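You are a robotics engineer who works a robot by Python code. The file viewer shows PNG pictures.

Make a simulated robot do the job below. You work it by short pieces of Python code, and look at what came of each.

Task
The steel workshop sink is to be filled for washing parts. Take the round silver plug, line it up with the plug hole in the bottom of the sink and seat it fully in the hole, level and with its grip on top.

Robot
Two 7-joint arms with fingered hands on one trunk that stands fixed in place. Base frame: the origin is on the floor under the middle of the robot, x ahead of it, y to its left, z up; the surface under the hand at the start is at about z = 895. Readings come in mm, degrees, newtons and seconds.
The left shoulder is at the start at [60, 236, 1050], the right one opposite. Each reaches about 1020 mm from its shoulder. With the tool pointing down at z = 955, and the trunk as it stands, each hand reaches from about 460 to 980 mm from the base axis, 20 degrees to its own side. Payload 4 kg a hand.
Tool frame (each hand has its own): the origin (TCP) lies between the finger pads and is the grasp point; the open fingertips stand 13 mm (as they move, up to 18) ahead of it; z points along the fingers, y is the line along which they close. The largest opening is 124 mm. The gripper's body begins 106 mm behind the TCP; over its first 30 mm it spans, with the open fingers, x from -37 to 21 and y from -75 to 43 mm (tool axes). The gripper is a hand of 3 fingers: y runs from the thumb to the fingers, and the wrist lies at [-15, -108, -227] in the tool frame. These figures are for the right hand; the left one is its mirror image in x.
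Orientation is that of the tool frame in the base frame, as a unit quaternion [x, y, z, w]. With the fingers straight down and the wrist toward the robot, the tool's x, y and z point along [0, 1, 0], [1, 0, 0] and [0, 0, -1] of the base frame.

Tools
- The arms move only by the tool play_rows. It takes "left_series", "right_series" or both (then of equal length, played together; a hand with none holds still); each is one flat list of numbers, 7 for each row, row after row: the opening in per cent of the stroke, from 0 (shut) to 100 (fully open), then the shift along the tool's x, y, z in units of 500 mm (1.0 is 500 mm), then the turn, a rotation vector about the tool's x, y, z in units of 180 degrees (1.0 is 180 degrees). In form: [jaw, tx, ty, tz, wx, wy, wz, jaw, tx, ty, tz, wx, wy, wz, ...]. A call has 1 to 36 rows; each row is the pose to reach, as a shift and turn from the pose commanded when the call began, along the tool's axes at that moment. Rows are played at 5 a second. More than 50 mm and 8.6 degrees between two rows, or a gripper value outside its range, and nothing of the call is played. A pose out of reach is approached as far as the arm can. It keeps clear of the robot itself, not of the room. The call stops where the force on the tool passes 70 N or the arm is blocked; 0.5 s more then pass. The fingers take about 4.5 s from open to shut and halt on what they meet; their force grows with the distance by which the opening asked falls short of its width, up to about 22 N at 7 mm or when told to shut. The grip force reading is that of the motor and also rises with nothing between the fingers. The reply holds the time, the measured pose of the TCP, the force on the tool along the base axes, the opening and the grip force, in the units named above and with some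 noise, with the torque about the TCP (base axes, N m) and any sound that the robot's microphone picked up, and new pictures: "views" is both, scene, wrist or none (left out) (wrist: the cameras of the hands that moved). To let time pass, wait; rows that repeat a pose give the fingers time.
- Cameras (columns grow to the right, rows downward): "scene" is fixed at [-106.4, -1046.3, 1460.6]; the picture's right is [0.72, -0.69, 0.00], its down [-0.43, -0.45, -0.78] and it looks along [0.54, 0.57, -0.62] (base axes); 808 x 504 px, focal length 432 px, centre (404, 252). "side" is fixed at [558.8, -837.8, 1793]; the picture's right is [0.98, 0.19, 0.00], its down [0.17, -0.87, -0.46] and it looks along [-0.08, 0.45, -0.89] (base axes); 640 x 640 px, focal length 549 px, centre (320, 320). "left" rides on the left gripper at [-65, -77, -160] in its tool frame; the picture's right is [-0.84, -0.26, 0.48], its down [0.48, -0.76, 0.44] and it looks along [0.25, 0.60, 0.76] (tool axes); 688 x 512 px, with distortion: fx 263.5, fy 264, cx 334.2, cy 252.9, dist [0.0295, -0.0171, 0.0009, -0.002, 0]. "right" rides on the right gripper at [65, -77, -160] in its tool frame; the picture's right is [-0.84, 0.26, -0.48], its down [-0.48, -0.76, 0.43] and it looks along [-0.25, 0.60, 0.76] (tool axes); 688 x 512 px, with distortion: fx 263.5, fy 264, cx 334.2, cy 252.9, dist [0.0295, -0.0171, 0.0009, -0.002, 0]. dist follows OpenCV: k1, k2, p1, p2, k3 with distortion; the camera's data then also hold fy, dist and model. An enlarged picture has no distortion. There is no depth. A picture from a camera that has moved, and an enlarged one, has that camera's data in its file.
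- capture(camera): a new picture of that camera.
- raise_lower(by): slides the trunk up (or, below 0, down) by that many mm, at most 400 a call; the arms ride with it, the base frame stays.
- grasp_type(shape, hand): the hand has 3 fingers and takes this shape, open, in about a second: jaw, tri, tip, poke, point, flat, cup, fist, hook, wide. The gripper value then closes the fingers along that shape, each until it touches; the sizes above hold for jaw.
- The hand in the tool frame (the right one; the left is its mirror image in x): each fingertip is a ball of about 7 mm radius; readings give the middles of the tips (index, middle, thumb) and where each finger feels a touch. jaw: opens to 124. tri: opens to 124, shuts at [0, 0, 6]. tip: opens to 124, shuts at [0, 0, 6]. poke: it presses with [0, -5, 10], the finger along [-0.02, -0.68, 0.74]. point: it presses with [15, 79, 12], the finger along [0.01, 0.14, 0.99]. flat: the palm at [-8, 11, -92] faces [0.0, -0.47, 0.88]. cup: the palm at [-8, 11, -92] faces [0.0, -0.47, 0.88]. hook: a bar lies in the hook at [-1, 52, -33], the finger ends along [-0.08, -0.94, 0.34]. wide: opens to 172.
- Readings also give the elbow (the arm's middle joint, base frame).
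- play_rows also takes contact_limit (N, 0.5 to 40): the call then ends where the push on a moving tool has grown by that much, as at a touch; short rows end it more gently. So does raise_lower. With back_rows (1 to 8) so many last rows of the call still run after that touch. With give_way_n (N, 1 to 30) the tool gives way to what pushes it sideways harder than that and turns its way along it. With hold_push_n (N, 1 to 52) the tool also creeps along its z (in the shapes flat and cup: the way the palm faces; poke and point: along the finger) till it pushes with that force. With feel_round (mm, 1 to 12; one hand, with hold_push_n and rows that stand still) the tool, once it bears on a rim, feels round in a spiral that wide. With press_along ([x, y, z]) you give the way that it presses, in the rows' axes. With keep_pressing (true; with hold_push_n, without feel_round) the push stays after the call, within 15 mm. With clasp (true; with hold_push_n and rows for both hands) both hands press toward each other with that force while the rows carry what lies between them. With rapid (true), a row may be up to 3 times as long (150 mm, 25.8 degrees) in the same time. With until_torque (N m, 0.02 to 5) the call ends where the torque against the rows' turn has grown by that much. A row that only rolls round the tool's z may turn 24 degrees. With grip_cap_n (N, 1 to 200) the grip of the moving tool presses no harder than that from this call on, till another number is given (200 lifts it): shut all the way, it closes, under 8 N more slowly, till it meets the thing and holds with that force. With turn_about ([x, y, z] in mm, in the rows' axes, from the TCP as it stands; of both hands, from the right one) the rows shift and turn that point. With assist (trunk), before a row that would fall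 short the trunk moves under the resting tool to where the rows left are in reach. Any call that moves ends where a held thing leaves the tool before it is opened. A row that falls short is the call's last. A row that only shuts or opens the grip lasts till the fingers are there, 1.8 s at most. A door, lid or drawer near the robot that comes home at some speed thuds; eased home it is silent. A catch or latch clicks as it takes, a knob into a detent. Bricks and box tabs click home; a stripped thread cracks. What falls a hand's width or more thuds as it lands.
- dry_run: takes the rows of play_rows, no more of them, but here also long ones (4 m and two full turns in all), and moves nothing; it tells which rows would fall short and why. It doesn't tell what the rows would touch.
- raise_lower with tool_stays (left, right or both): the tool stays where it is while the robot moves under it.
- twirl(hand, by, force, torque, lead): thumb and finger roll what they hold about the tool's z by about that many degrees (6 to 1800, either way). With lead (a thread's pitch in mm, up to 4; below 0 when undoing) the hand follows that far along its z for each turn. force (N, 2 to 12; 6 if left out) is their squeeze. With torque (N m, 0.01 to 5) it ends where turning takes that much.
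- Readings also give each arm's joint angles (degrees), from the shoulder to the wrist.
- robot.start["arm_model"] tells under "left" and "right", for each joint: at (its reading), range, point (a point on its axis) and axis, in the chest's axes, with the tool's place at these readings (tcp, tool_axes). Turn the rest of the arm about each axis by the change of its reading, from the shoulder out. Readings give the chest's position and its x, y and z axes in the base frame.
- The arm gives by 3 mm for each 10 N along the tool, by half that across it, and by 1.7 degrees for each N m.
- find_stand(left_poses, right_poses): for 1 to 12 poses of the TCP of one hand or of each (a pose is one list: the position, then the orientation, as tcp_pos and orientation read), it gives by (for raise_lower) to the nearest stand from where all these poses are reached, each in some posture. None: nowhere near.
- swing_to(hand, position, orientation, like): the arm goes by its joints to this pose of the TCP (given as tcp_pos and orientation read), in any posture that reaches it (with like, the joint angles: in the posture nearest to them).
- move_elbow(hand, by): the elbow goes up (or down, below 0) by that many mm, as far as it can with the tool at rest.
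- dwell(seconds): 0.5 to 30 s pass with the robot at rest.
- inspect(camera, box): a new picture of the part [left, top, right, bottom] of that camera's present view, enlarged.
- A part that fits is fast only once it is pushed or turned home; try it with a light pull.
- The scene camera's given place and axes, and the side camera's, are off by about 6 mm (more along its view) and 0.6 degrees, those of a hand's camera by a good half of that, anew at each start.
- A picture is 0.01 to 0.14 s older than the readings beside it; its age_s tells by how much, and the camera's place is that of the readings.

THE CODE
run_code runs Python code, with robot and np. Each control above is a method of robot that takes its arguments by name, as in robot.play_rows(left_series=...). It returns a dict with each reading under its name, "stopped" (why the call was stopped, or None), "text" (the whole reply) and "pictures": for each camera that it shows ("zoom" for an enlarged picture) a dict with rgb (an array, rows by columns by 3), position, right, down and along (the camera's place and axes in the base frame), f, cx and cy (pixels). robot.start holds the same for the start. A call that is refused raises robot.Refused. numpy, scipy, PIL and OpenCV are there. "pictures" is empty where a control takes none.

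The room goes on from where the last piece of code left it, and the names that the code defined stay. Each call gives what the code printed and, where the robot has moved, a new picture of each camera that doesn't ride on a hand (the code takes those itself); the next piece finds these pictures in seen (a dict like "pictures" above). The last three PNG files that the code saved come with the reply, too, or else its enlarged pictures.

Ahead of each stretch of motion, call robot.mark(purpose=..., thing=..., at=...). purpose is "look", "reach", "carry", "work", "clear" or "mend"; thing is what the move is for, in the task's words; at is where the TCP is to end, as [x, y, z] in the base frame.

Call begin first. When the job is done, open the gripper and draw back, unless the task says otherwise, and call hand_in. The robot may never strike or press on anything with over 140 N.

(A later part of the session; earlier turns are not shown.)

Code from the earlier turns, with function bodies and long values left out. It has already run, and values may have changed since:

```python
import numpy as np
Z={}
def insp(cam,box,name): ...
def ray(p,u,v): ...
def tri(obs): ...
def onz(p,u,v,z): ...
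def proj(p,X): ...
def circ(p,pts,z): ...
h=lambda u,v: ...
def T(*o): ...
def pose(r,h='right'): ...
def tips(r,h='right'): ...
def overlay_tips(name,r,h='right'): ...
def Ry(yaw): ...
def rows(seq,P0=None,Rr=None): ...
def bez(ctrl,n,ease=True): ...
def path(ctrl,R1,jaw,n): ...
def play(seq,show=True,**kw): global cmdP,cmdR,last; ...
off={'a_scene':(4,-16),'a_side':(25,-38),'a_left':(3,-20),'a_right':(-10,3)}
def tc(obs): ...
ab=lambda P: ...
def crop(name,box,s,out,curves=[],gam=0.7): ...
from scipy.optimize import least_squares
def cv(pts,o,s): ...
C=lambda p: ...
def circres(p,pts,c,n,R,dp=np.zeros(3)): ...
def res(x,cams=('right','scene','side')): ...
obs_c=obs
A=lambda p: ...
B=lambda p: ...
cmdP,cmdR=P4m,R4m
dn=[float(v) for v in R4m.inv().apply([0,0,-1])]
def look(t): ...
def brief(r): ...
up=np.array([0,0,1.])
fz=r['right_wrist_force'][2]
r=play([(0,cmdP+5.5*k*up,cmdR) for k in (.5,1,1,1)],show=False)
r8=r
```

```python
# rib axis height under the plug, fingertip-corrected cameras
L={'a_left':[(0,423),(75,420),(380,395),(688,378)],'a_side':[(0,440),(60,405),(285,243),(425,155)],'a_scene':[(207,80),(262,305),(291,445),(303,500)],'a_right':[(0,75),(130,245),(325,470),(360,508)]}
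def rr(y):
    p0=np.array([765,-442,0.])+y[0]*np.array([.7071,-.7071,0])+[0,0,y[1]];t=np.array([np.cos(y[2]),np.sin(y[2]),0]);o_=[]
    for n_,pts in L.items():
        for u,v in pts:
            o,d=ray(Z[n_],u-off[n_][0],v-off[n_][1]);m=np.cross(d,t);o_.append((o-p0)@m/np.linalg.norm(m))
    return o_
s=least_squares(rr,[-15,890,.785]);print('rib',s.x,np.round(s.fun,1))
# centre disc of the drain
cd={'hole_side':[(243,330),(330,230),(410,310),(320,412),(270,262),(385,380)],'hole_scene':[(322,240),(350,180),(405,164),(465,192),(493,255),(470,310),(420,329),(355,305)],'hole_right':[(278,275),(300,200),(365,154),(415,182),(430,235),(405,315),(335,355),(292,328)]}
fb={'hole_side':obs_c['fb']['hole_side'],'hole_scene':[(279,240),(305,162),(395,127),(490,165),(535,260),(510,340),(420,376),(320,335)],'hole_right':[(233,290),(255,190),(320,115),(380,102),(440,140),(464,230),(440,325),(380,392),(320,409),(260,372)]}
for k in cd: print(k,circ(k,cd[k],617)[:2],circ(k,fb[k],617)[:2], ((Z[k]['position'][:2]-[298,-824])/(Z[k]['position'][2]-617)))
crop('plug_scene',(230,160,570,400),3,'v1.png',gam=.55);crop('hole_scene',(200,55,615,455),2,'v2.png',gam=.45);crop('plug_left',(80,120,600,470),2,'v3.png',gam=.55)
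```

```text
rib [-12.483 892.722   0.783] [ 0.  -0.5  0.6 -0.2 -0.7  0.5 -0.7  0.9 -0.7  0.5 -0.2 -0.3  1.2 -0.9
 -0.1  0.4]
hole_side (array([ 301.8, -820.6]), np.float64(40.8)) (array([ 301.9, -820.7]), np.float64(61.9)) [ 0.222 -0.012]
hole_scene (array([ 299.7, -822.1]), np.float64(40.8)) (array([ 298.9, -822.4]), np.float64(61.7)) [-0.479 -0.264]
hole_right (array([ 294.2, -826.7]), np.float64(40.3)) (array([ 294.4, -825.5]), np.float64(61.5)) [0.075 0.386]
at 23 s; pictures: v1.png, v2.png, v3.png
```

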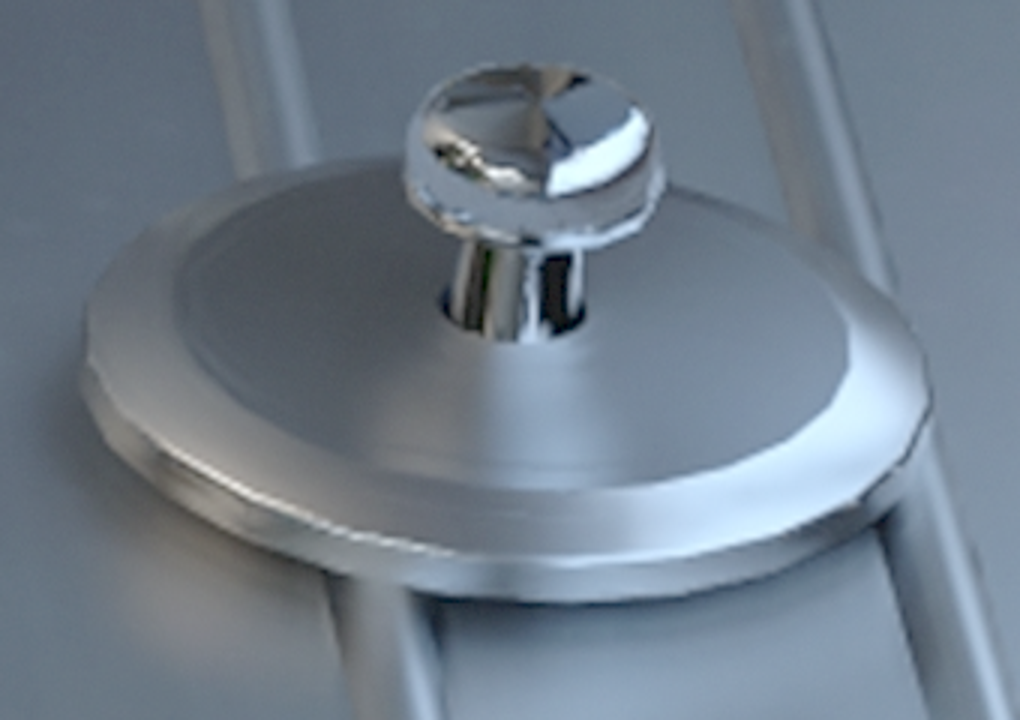

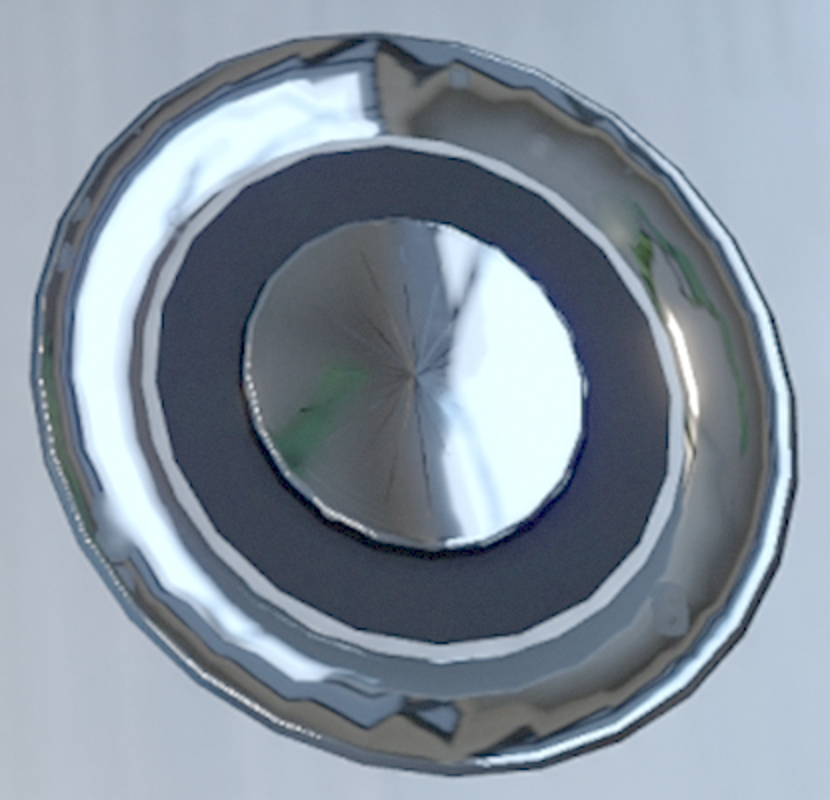

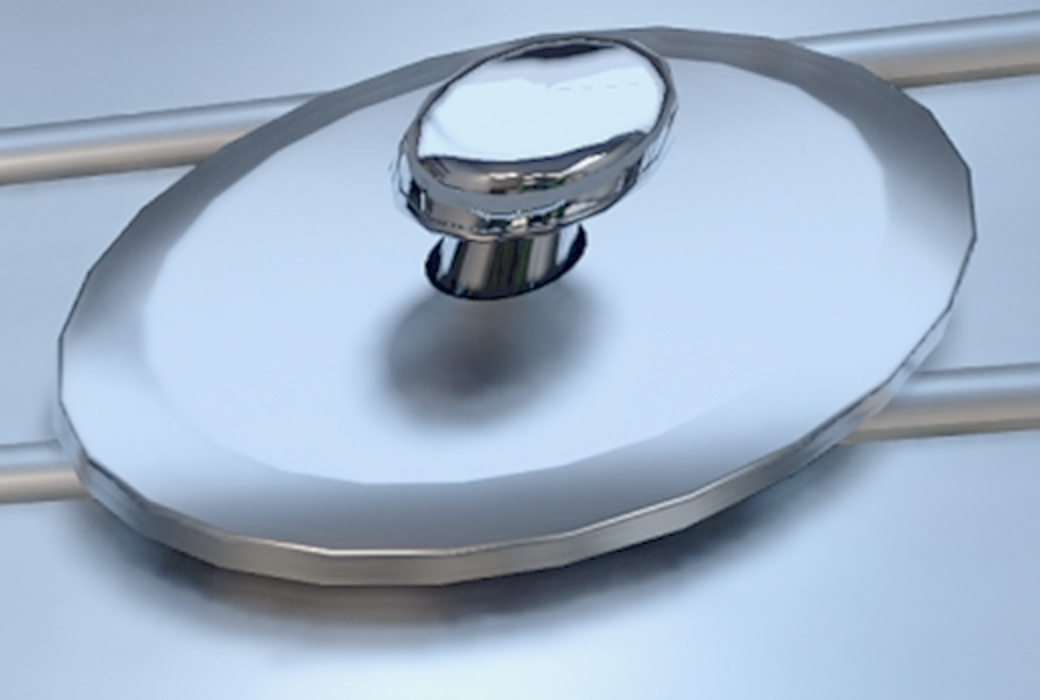

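```python
cmdP,cmdR=pose(r8)
dn=[float(v) for v in cmdR.inv().apply([0,0,-1])]
robot.mark(purpose='work',thing='round silver plug',at=[294.5,-824.5,643])
r=play([(0,cmdP,cmdR)]*8,hold_push_n=25,press_along=dn);r9=r
look('i')
```

```text
time: 24.3
right_tcp_pos: [294.2, -824.1, 642.4]
right_orientation: [0.961, 0.275, 0.01, 0.034]
right_wrist_force: [-1.7, 4.3, 24.7]
right_mean force: [-1.76, 3.9, 17.45]
right_wrist_torque: [-0.09, -0.05, -0.03]
right_opening: 15.0
right_grasp_force: 21.6
right_shape: jaw
right_fingertips: [[9.0, 12.9, 3.9], [-8.7, 17.1, 3.7], [-2.3, -13.5, 6.2]]
right_touch: [[6.0, 10.1, 3.6], [-6.4, 12.5, 4.4], [-1.5, -6.4, -2.2]]
right_joint angles: [103.2, 51.0, 41.7, 101.1, 23.2, -24.8, -64.2]
right_elbow: [10.9, -620.4, 1151.7]
right joints allow a turn about the tool's z of: [350.0, -180.0]
trunk travel left (down, up): [-413.0, 177.0]
chest position: [0.5, -0.3, 1048.6]
chest axes: [[1.0, 0.0, -0.0001], [0.0, 1.0, 0.0], [0.0001, 0.0, 1.0]]
i_scene (504, 808, 3) {'position': array([ -106.4, -1046.3,  1460.6]), 'right': array([ 0.722, -0.692,  0.   ]), 'down': array([-0.429, -0.447, -0.785]), 'along': array([ 0.543,  0.566, -0.62 ]), 'f': 2417.6, 'cx': -21.6, 'cy': -772.8, 'age_s': 0.046}
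i_side (640, 640, 3) {'position': array([ 558.8, -837.8, 1793. ]), 'right': array([0.983, 0.186, 0.   ]), 'down': array([ 0.165, -0.875, -0.456]), 'along': array([-0.085,  0.448, -0.89 ]), 'f': 3511.7, 'cx': 1216.0, 'cy': -1216.0, 'age_s': 0.046}
i_right (510, 688, 3) {'position': array([ 302.8, -715.3,  797.2]), 'right': array([-0.592, -0.631,  0.501]), 'down': array([-0.796,  0.36 , -0.487]), 'along': array([ 0.127, -0.687, -0.716]), 'f': 1011.5, 'cx': 416.2, 'cy': -5.8, 'age_s': 0.051}
at 24 s; pictures: scene, side, v1.png, v2.png, v3.png
```

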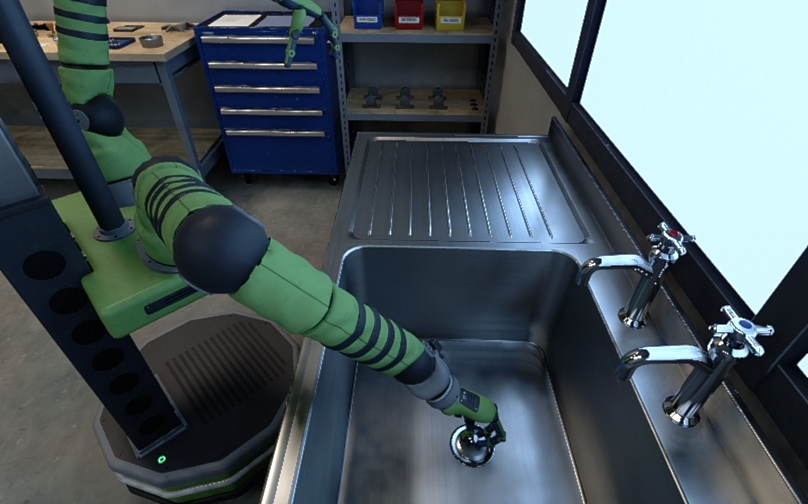

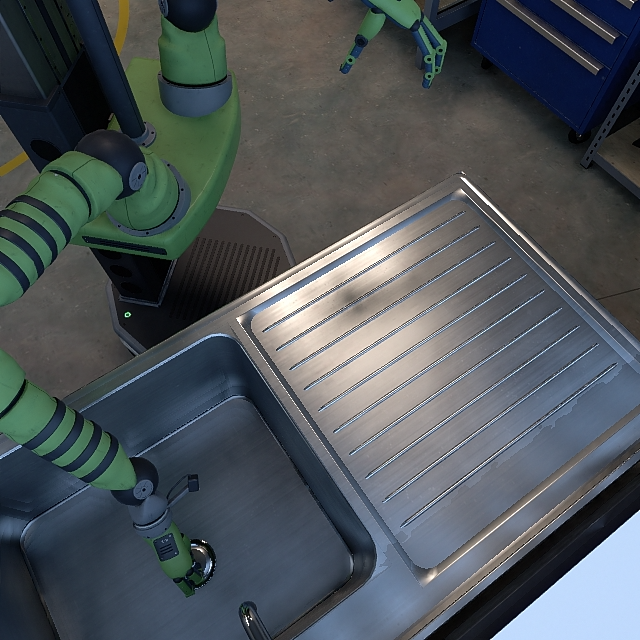

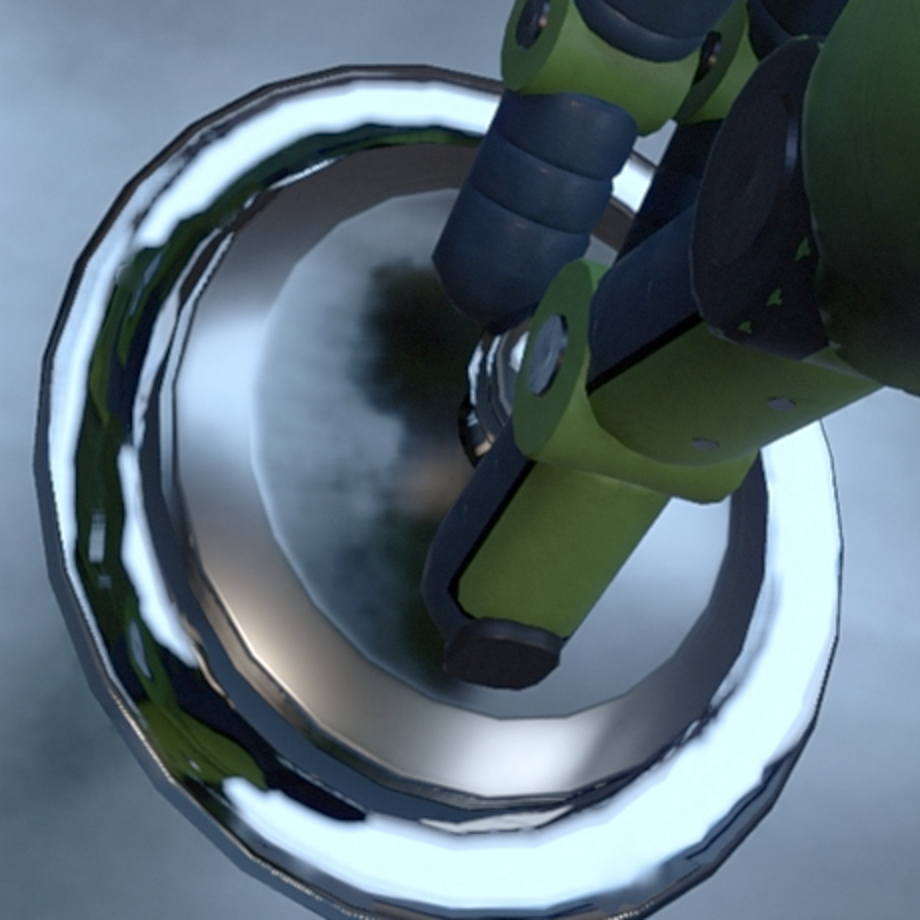

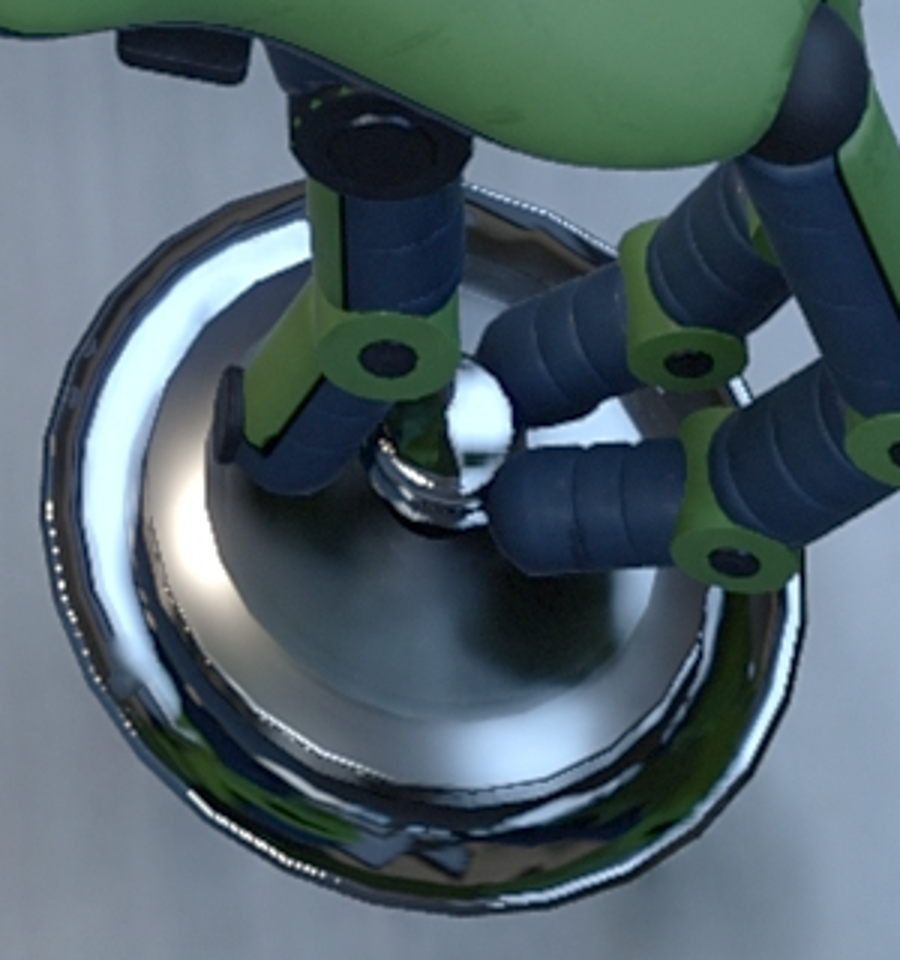

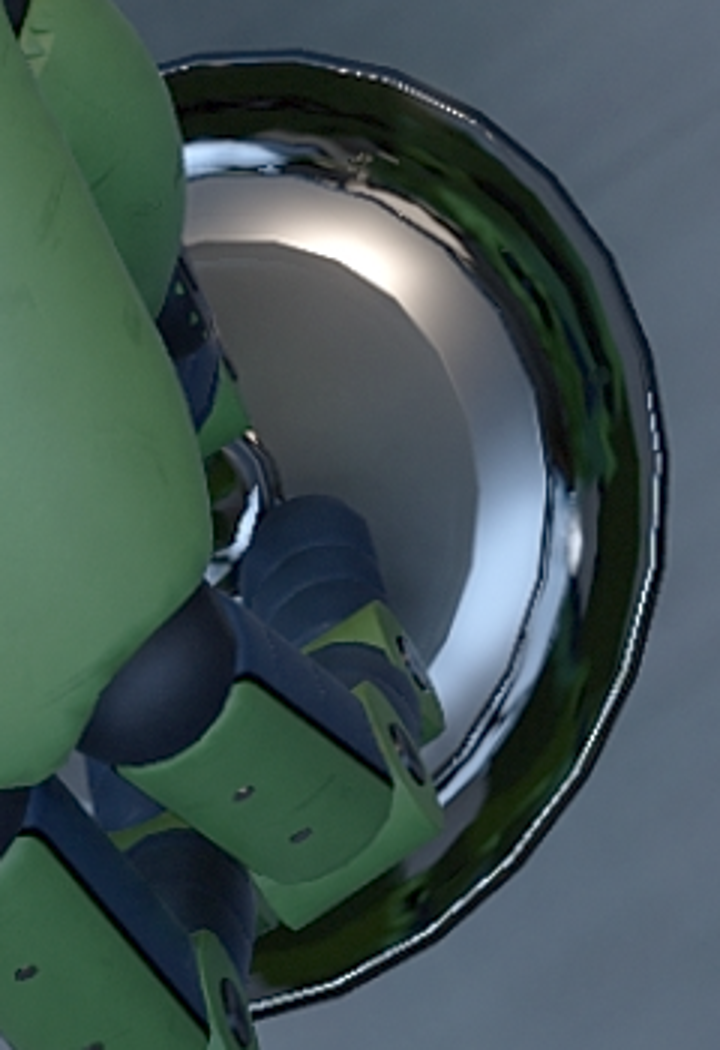

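```python
robot.mark(purpose='clear',thing='round silver plug',at=[294.5,-824,644])
r=play([(0,cmdP+k*up,cmdR) for k in (5,10.5)],show=False);brief(r)
if r['right_tcp_pos'][2]<645.5:
    r=play([(35,cmdP+1.5*up,cmdR),(35,cmdP+2*up,cmdR),(35,cmdP+2.5*up,cmdR),(35,cmdP+3*up,cmdR),(35,cmdP+4*up,cmdR),(35,cmdP+6*up,cmdR)]);r10=r
look('j')
```

```text
25.1 None [295.5, -823.8, 643.8] [0.2, 3.6, 5.6] None 14.3
time: 26.7
right_tcp_pos: [294.9, -824.6, 647.4]
right_orientation: [0.961, 0.275, 0.008, 0.029]
right_wrist_force: [-0.1, -0.3, 0.1]
right_wrist_torque: [0.01, 0.01, 0.04]
right_opening: 44.7
right_grasp_force: 0.1
right_shape: jaw
right_fingertips: [[8.1, 28.9, 4.7], [-8.9, 29.6, 4.8], [-0.5, -30.6, 6.9]]
right_joint angles: [102.8, 49.5, 41.0, 101.5, 24.3, -23.9, -64.0]
right_elbow: [14.8, -614.7, 1160.5]
right joints allow a turn about the tool's z of: [350.0, -190.0]
trunk travel left (down, up): [-413.0, 177.0]
chest position: [0.4, -0.7, 1049.2]
chest axes: [[1.0, 0.0, -0.0008], [0.0, 1.0, 0.0018], [0.0008, -0.0018, 1.0]]
j_scene (504, 808, 3) {'position': array([ -106.4, -1046.3,  1460.6]), 'right': array([ 0.722, -0.692,  0.   ]), 'down': array([-0.429, -0.447, -0.785]), 'along': array([ 0.543,  0.566, -0.62 ]), 'f': 2417.6, 'cx': -21.6, 'cy': -772.8, 'age_s': 0.036}
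j_side (640, 640, 3) {'position': array([ 558.8, -837.8, 1793. ]), 'right': array([0.983, 0.186, 0.   ]), 'down': array([ 0.165, -0.875, -0.456]), 'along': array([-0.085,  0.448, -0.89 ]), 'f': 3511.7, 'cx': 1216.0, 'cy': -1216.0, 'age_s': 0.036}
j_right (510, 688, 3) {'position': array([ 302.7, -715.9,  801.9]), 'right': array([-0.591, -0.636,  0.496]), 'down': array([-0.797,  0.365, -0.481]), 'along': array([ 0.126, -0.68 , -0.723]), 'f': 1011.5, 'cx': 416.2, 'cy': -5.8, 'age_s': 0.042}
at 27 s; pictures: scene, side, v1.png, v2.png, v3.png
```

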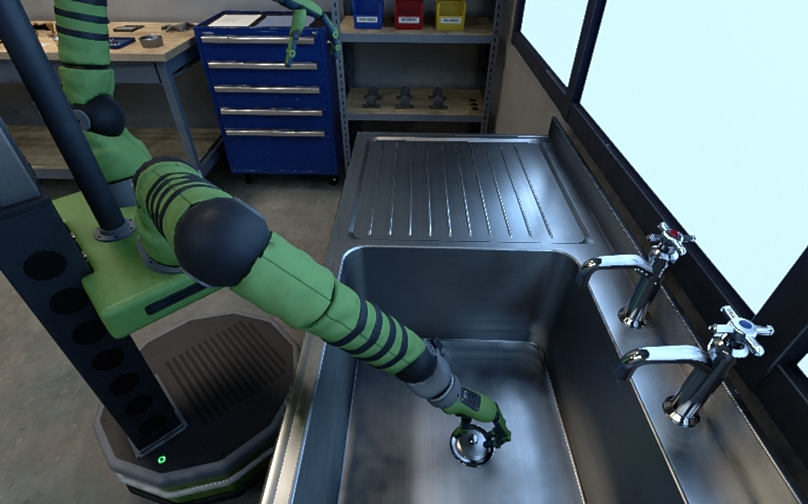

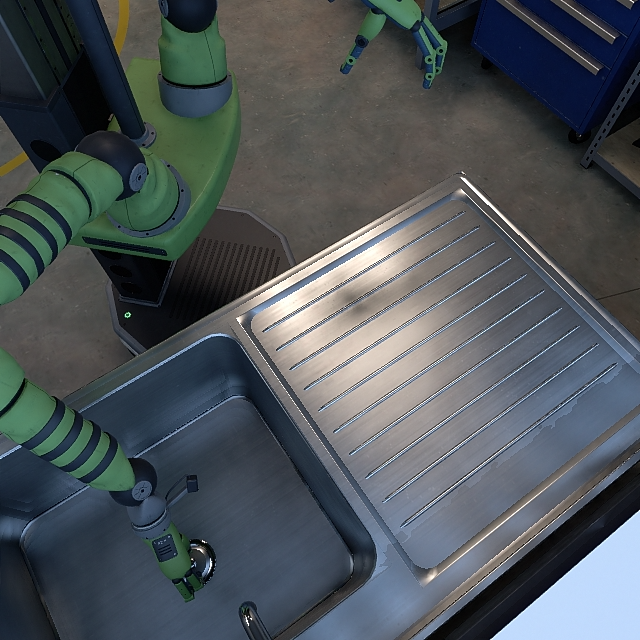

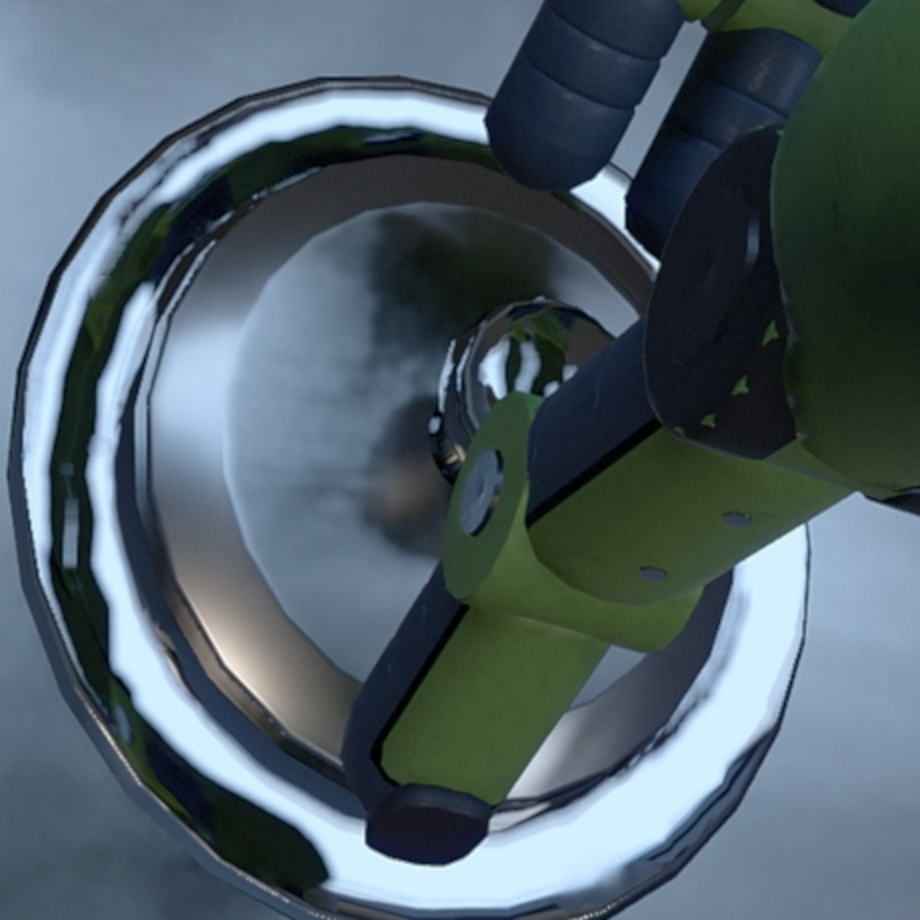

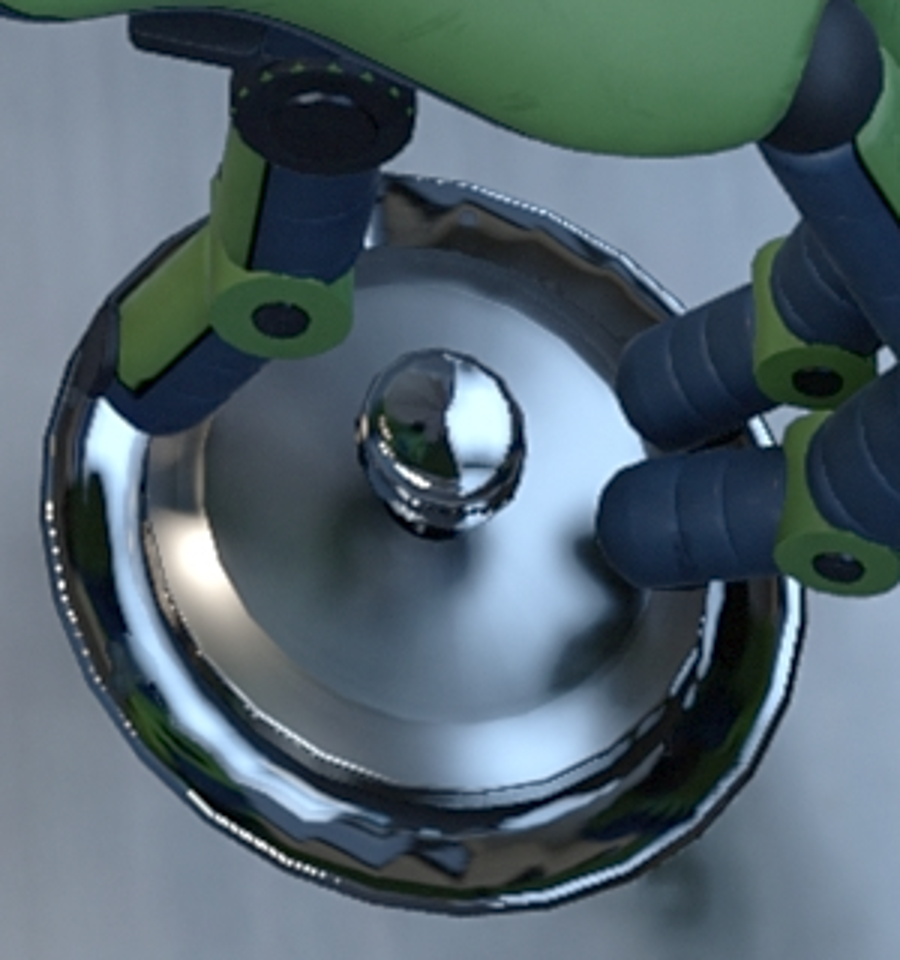

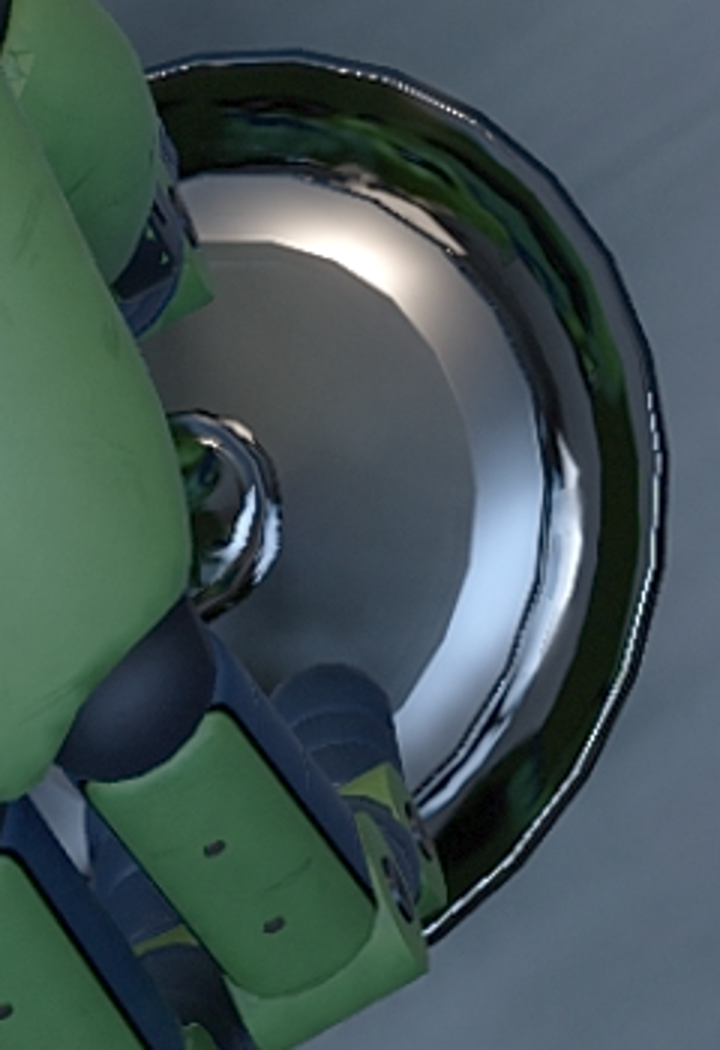

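```python
cmdP,cmdR=pose(r10)
E=[345,-690,1030]
seq=path([[295,-824,780],[305,-740,900],E],Ry(-50),100,15)
d=robot.dry_run(right_series=rows(seq))['text'];print(d)
if 'every row is in reach' in d:
    robot.mark(purpose='clear',thing='round silver plug',at=E)
    r=play(seq)
    insp('scene',[432,415,512,475],'end_scene');insp('side',[152,524,232,604],'end_side')
```

```text
every row is in reach
right fingertips at the last pose, as now bent (base frame): [[369.0, -706.0, 1025.0], [356.0, -717.0, 1025.0], [324.0, -666.0, 1022.0]]
time: 31.3
right_tcp_pos: [345.1, -688.9, 1029.4]
right_orientation: [0.94, 0.342, -0.003, 0.001]
right_wrist_force: [-0.5, -0.5, 0.2]
right_wrist_torque: [0.02, -0.01, 0.01]
right_opening: 117.7
right_grasp_force: 0.0
right_shape: jaw
right_fingertips: [[8.1, 69.1, 5.0], [-9.4, 68.8, 4.7], [-0.2, -68.8, 2.6]]
right_joint angles: [37.1, -8.5, -15.4, 115.7, -25.8, 20.5, 11.9]
right_elbow: [38.0, -367.7, 1427.5]
right joints allow a turn about the tool's z of: [0.0, 0.0]
trunk travel left (down, up): [-413.0, 177.0]
chest position: [1.6, -1.4, 1050.2]
chest axes: [[1.0, 0.0, -0.001], [0.0, 1.0, 0.0012], [0.001, -0.0012, 1.0]]
end_scene (504, 808, 3) {'position': array([ -106.4, -1046.3,  1460.6]), 'right': array([ 0.722, -0.692,  0.   ]), 'down': array([-0.429, -0.447, -0.785]), 'along': array([ 0.543,  0.566, -0.62 ]), 'f': 3626.4, 'cx': -167.2, 'cy': -1369.2, 'age_s': 0.053}
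end_side (640, 640, 3) {'position': array([ 558.8, -837.8, 1793. ]), 'right': array([0.983, 0.186, 0.   ]), 'down': array([ 0.165, -0.875, -0.456]), 'along': array([-0.085,  0.448, -0.89 ]), 'f': 4389.6, 'cx': 1344.0, 'cy': -1632.0, 'age_s': 0.021}
at 32 s; pictures: scene, side, end_scene.png, end_side.png
```

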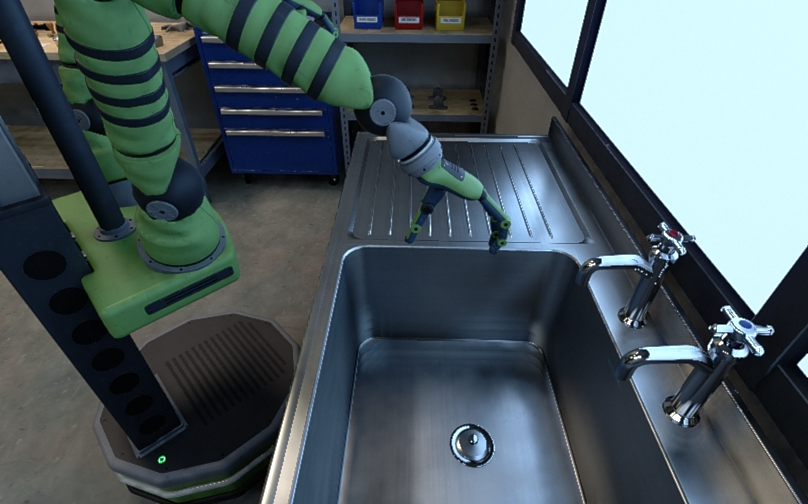

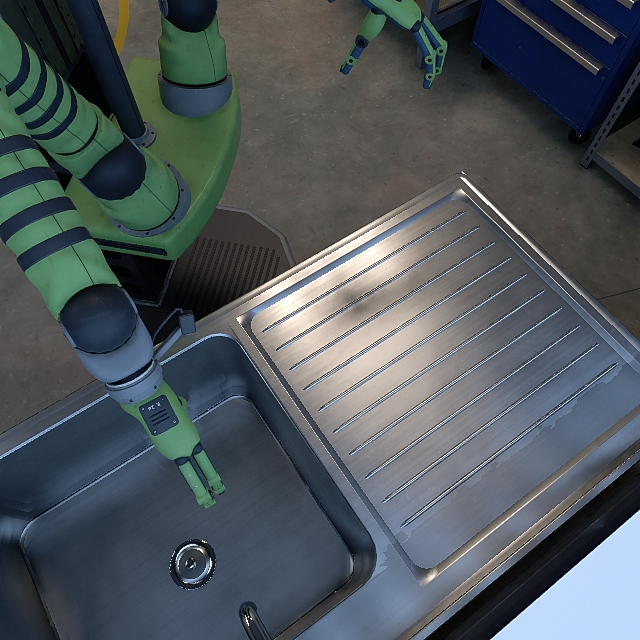

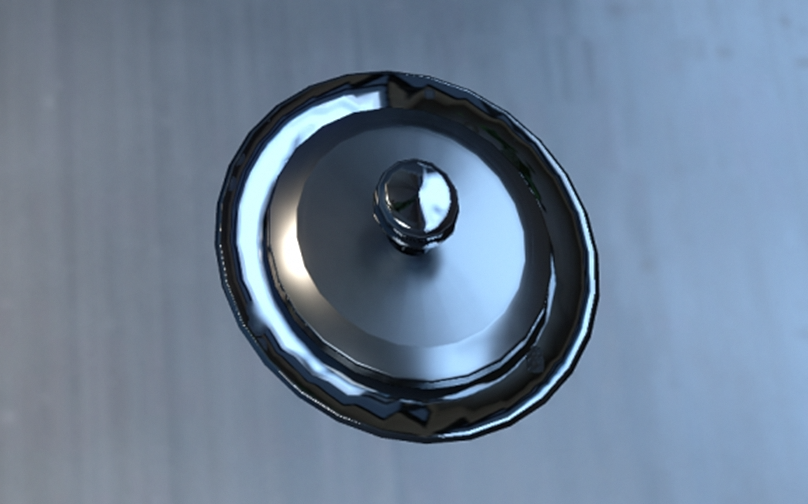

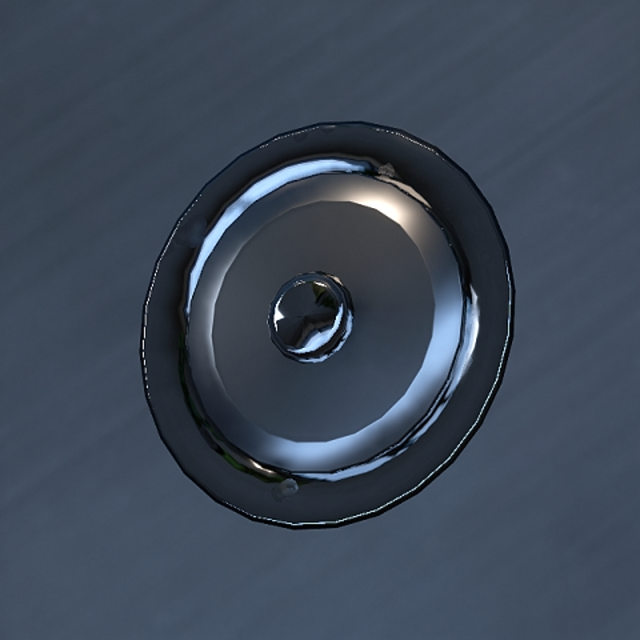

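Request:
hand_in()

```text
Handed in.
```

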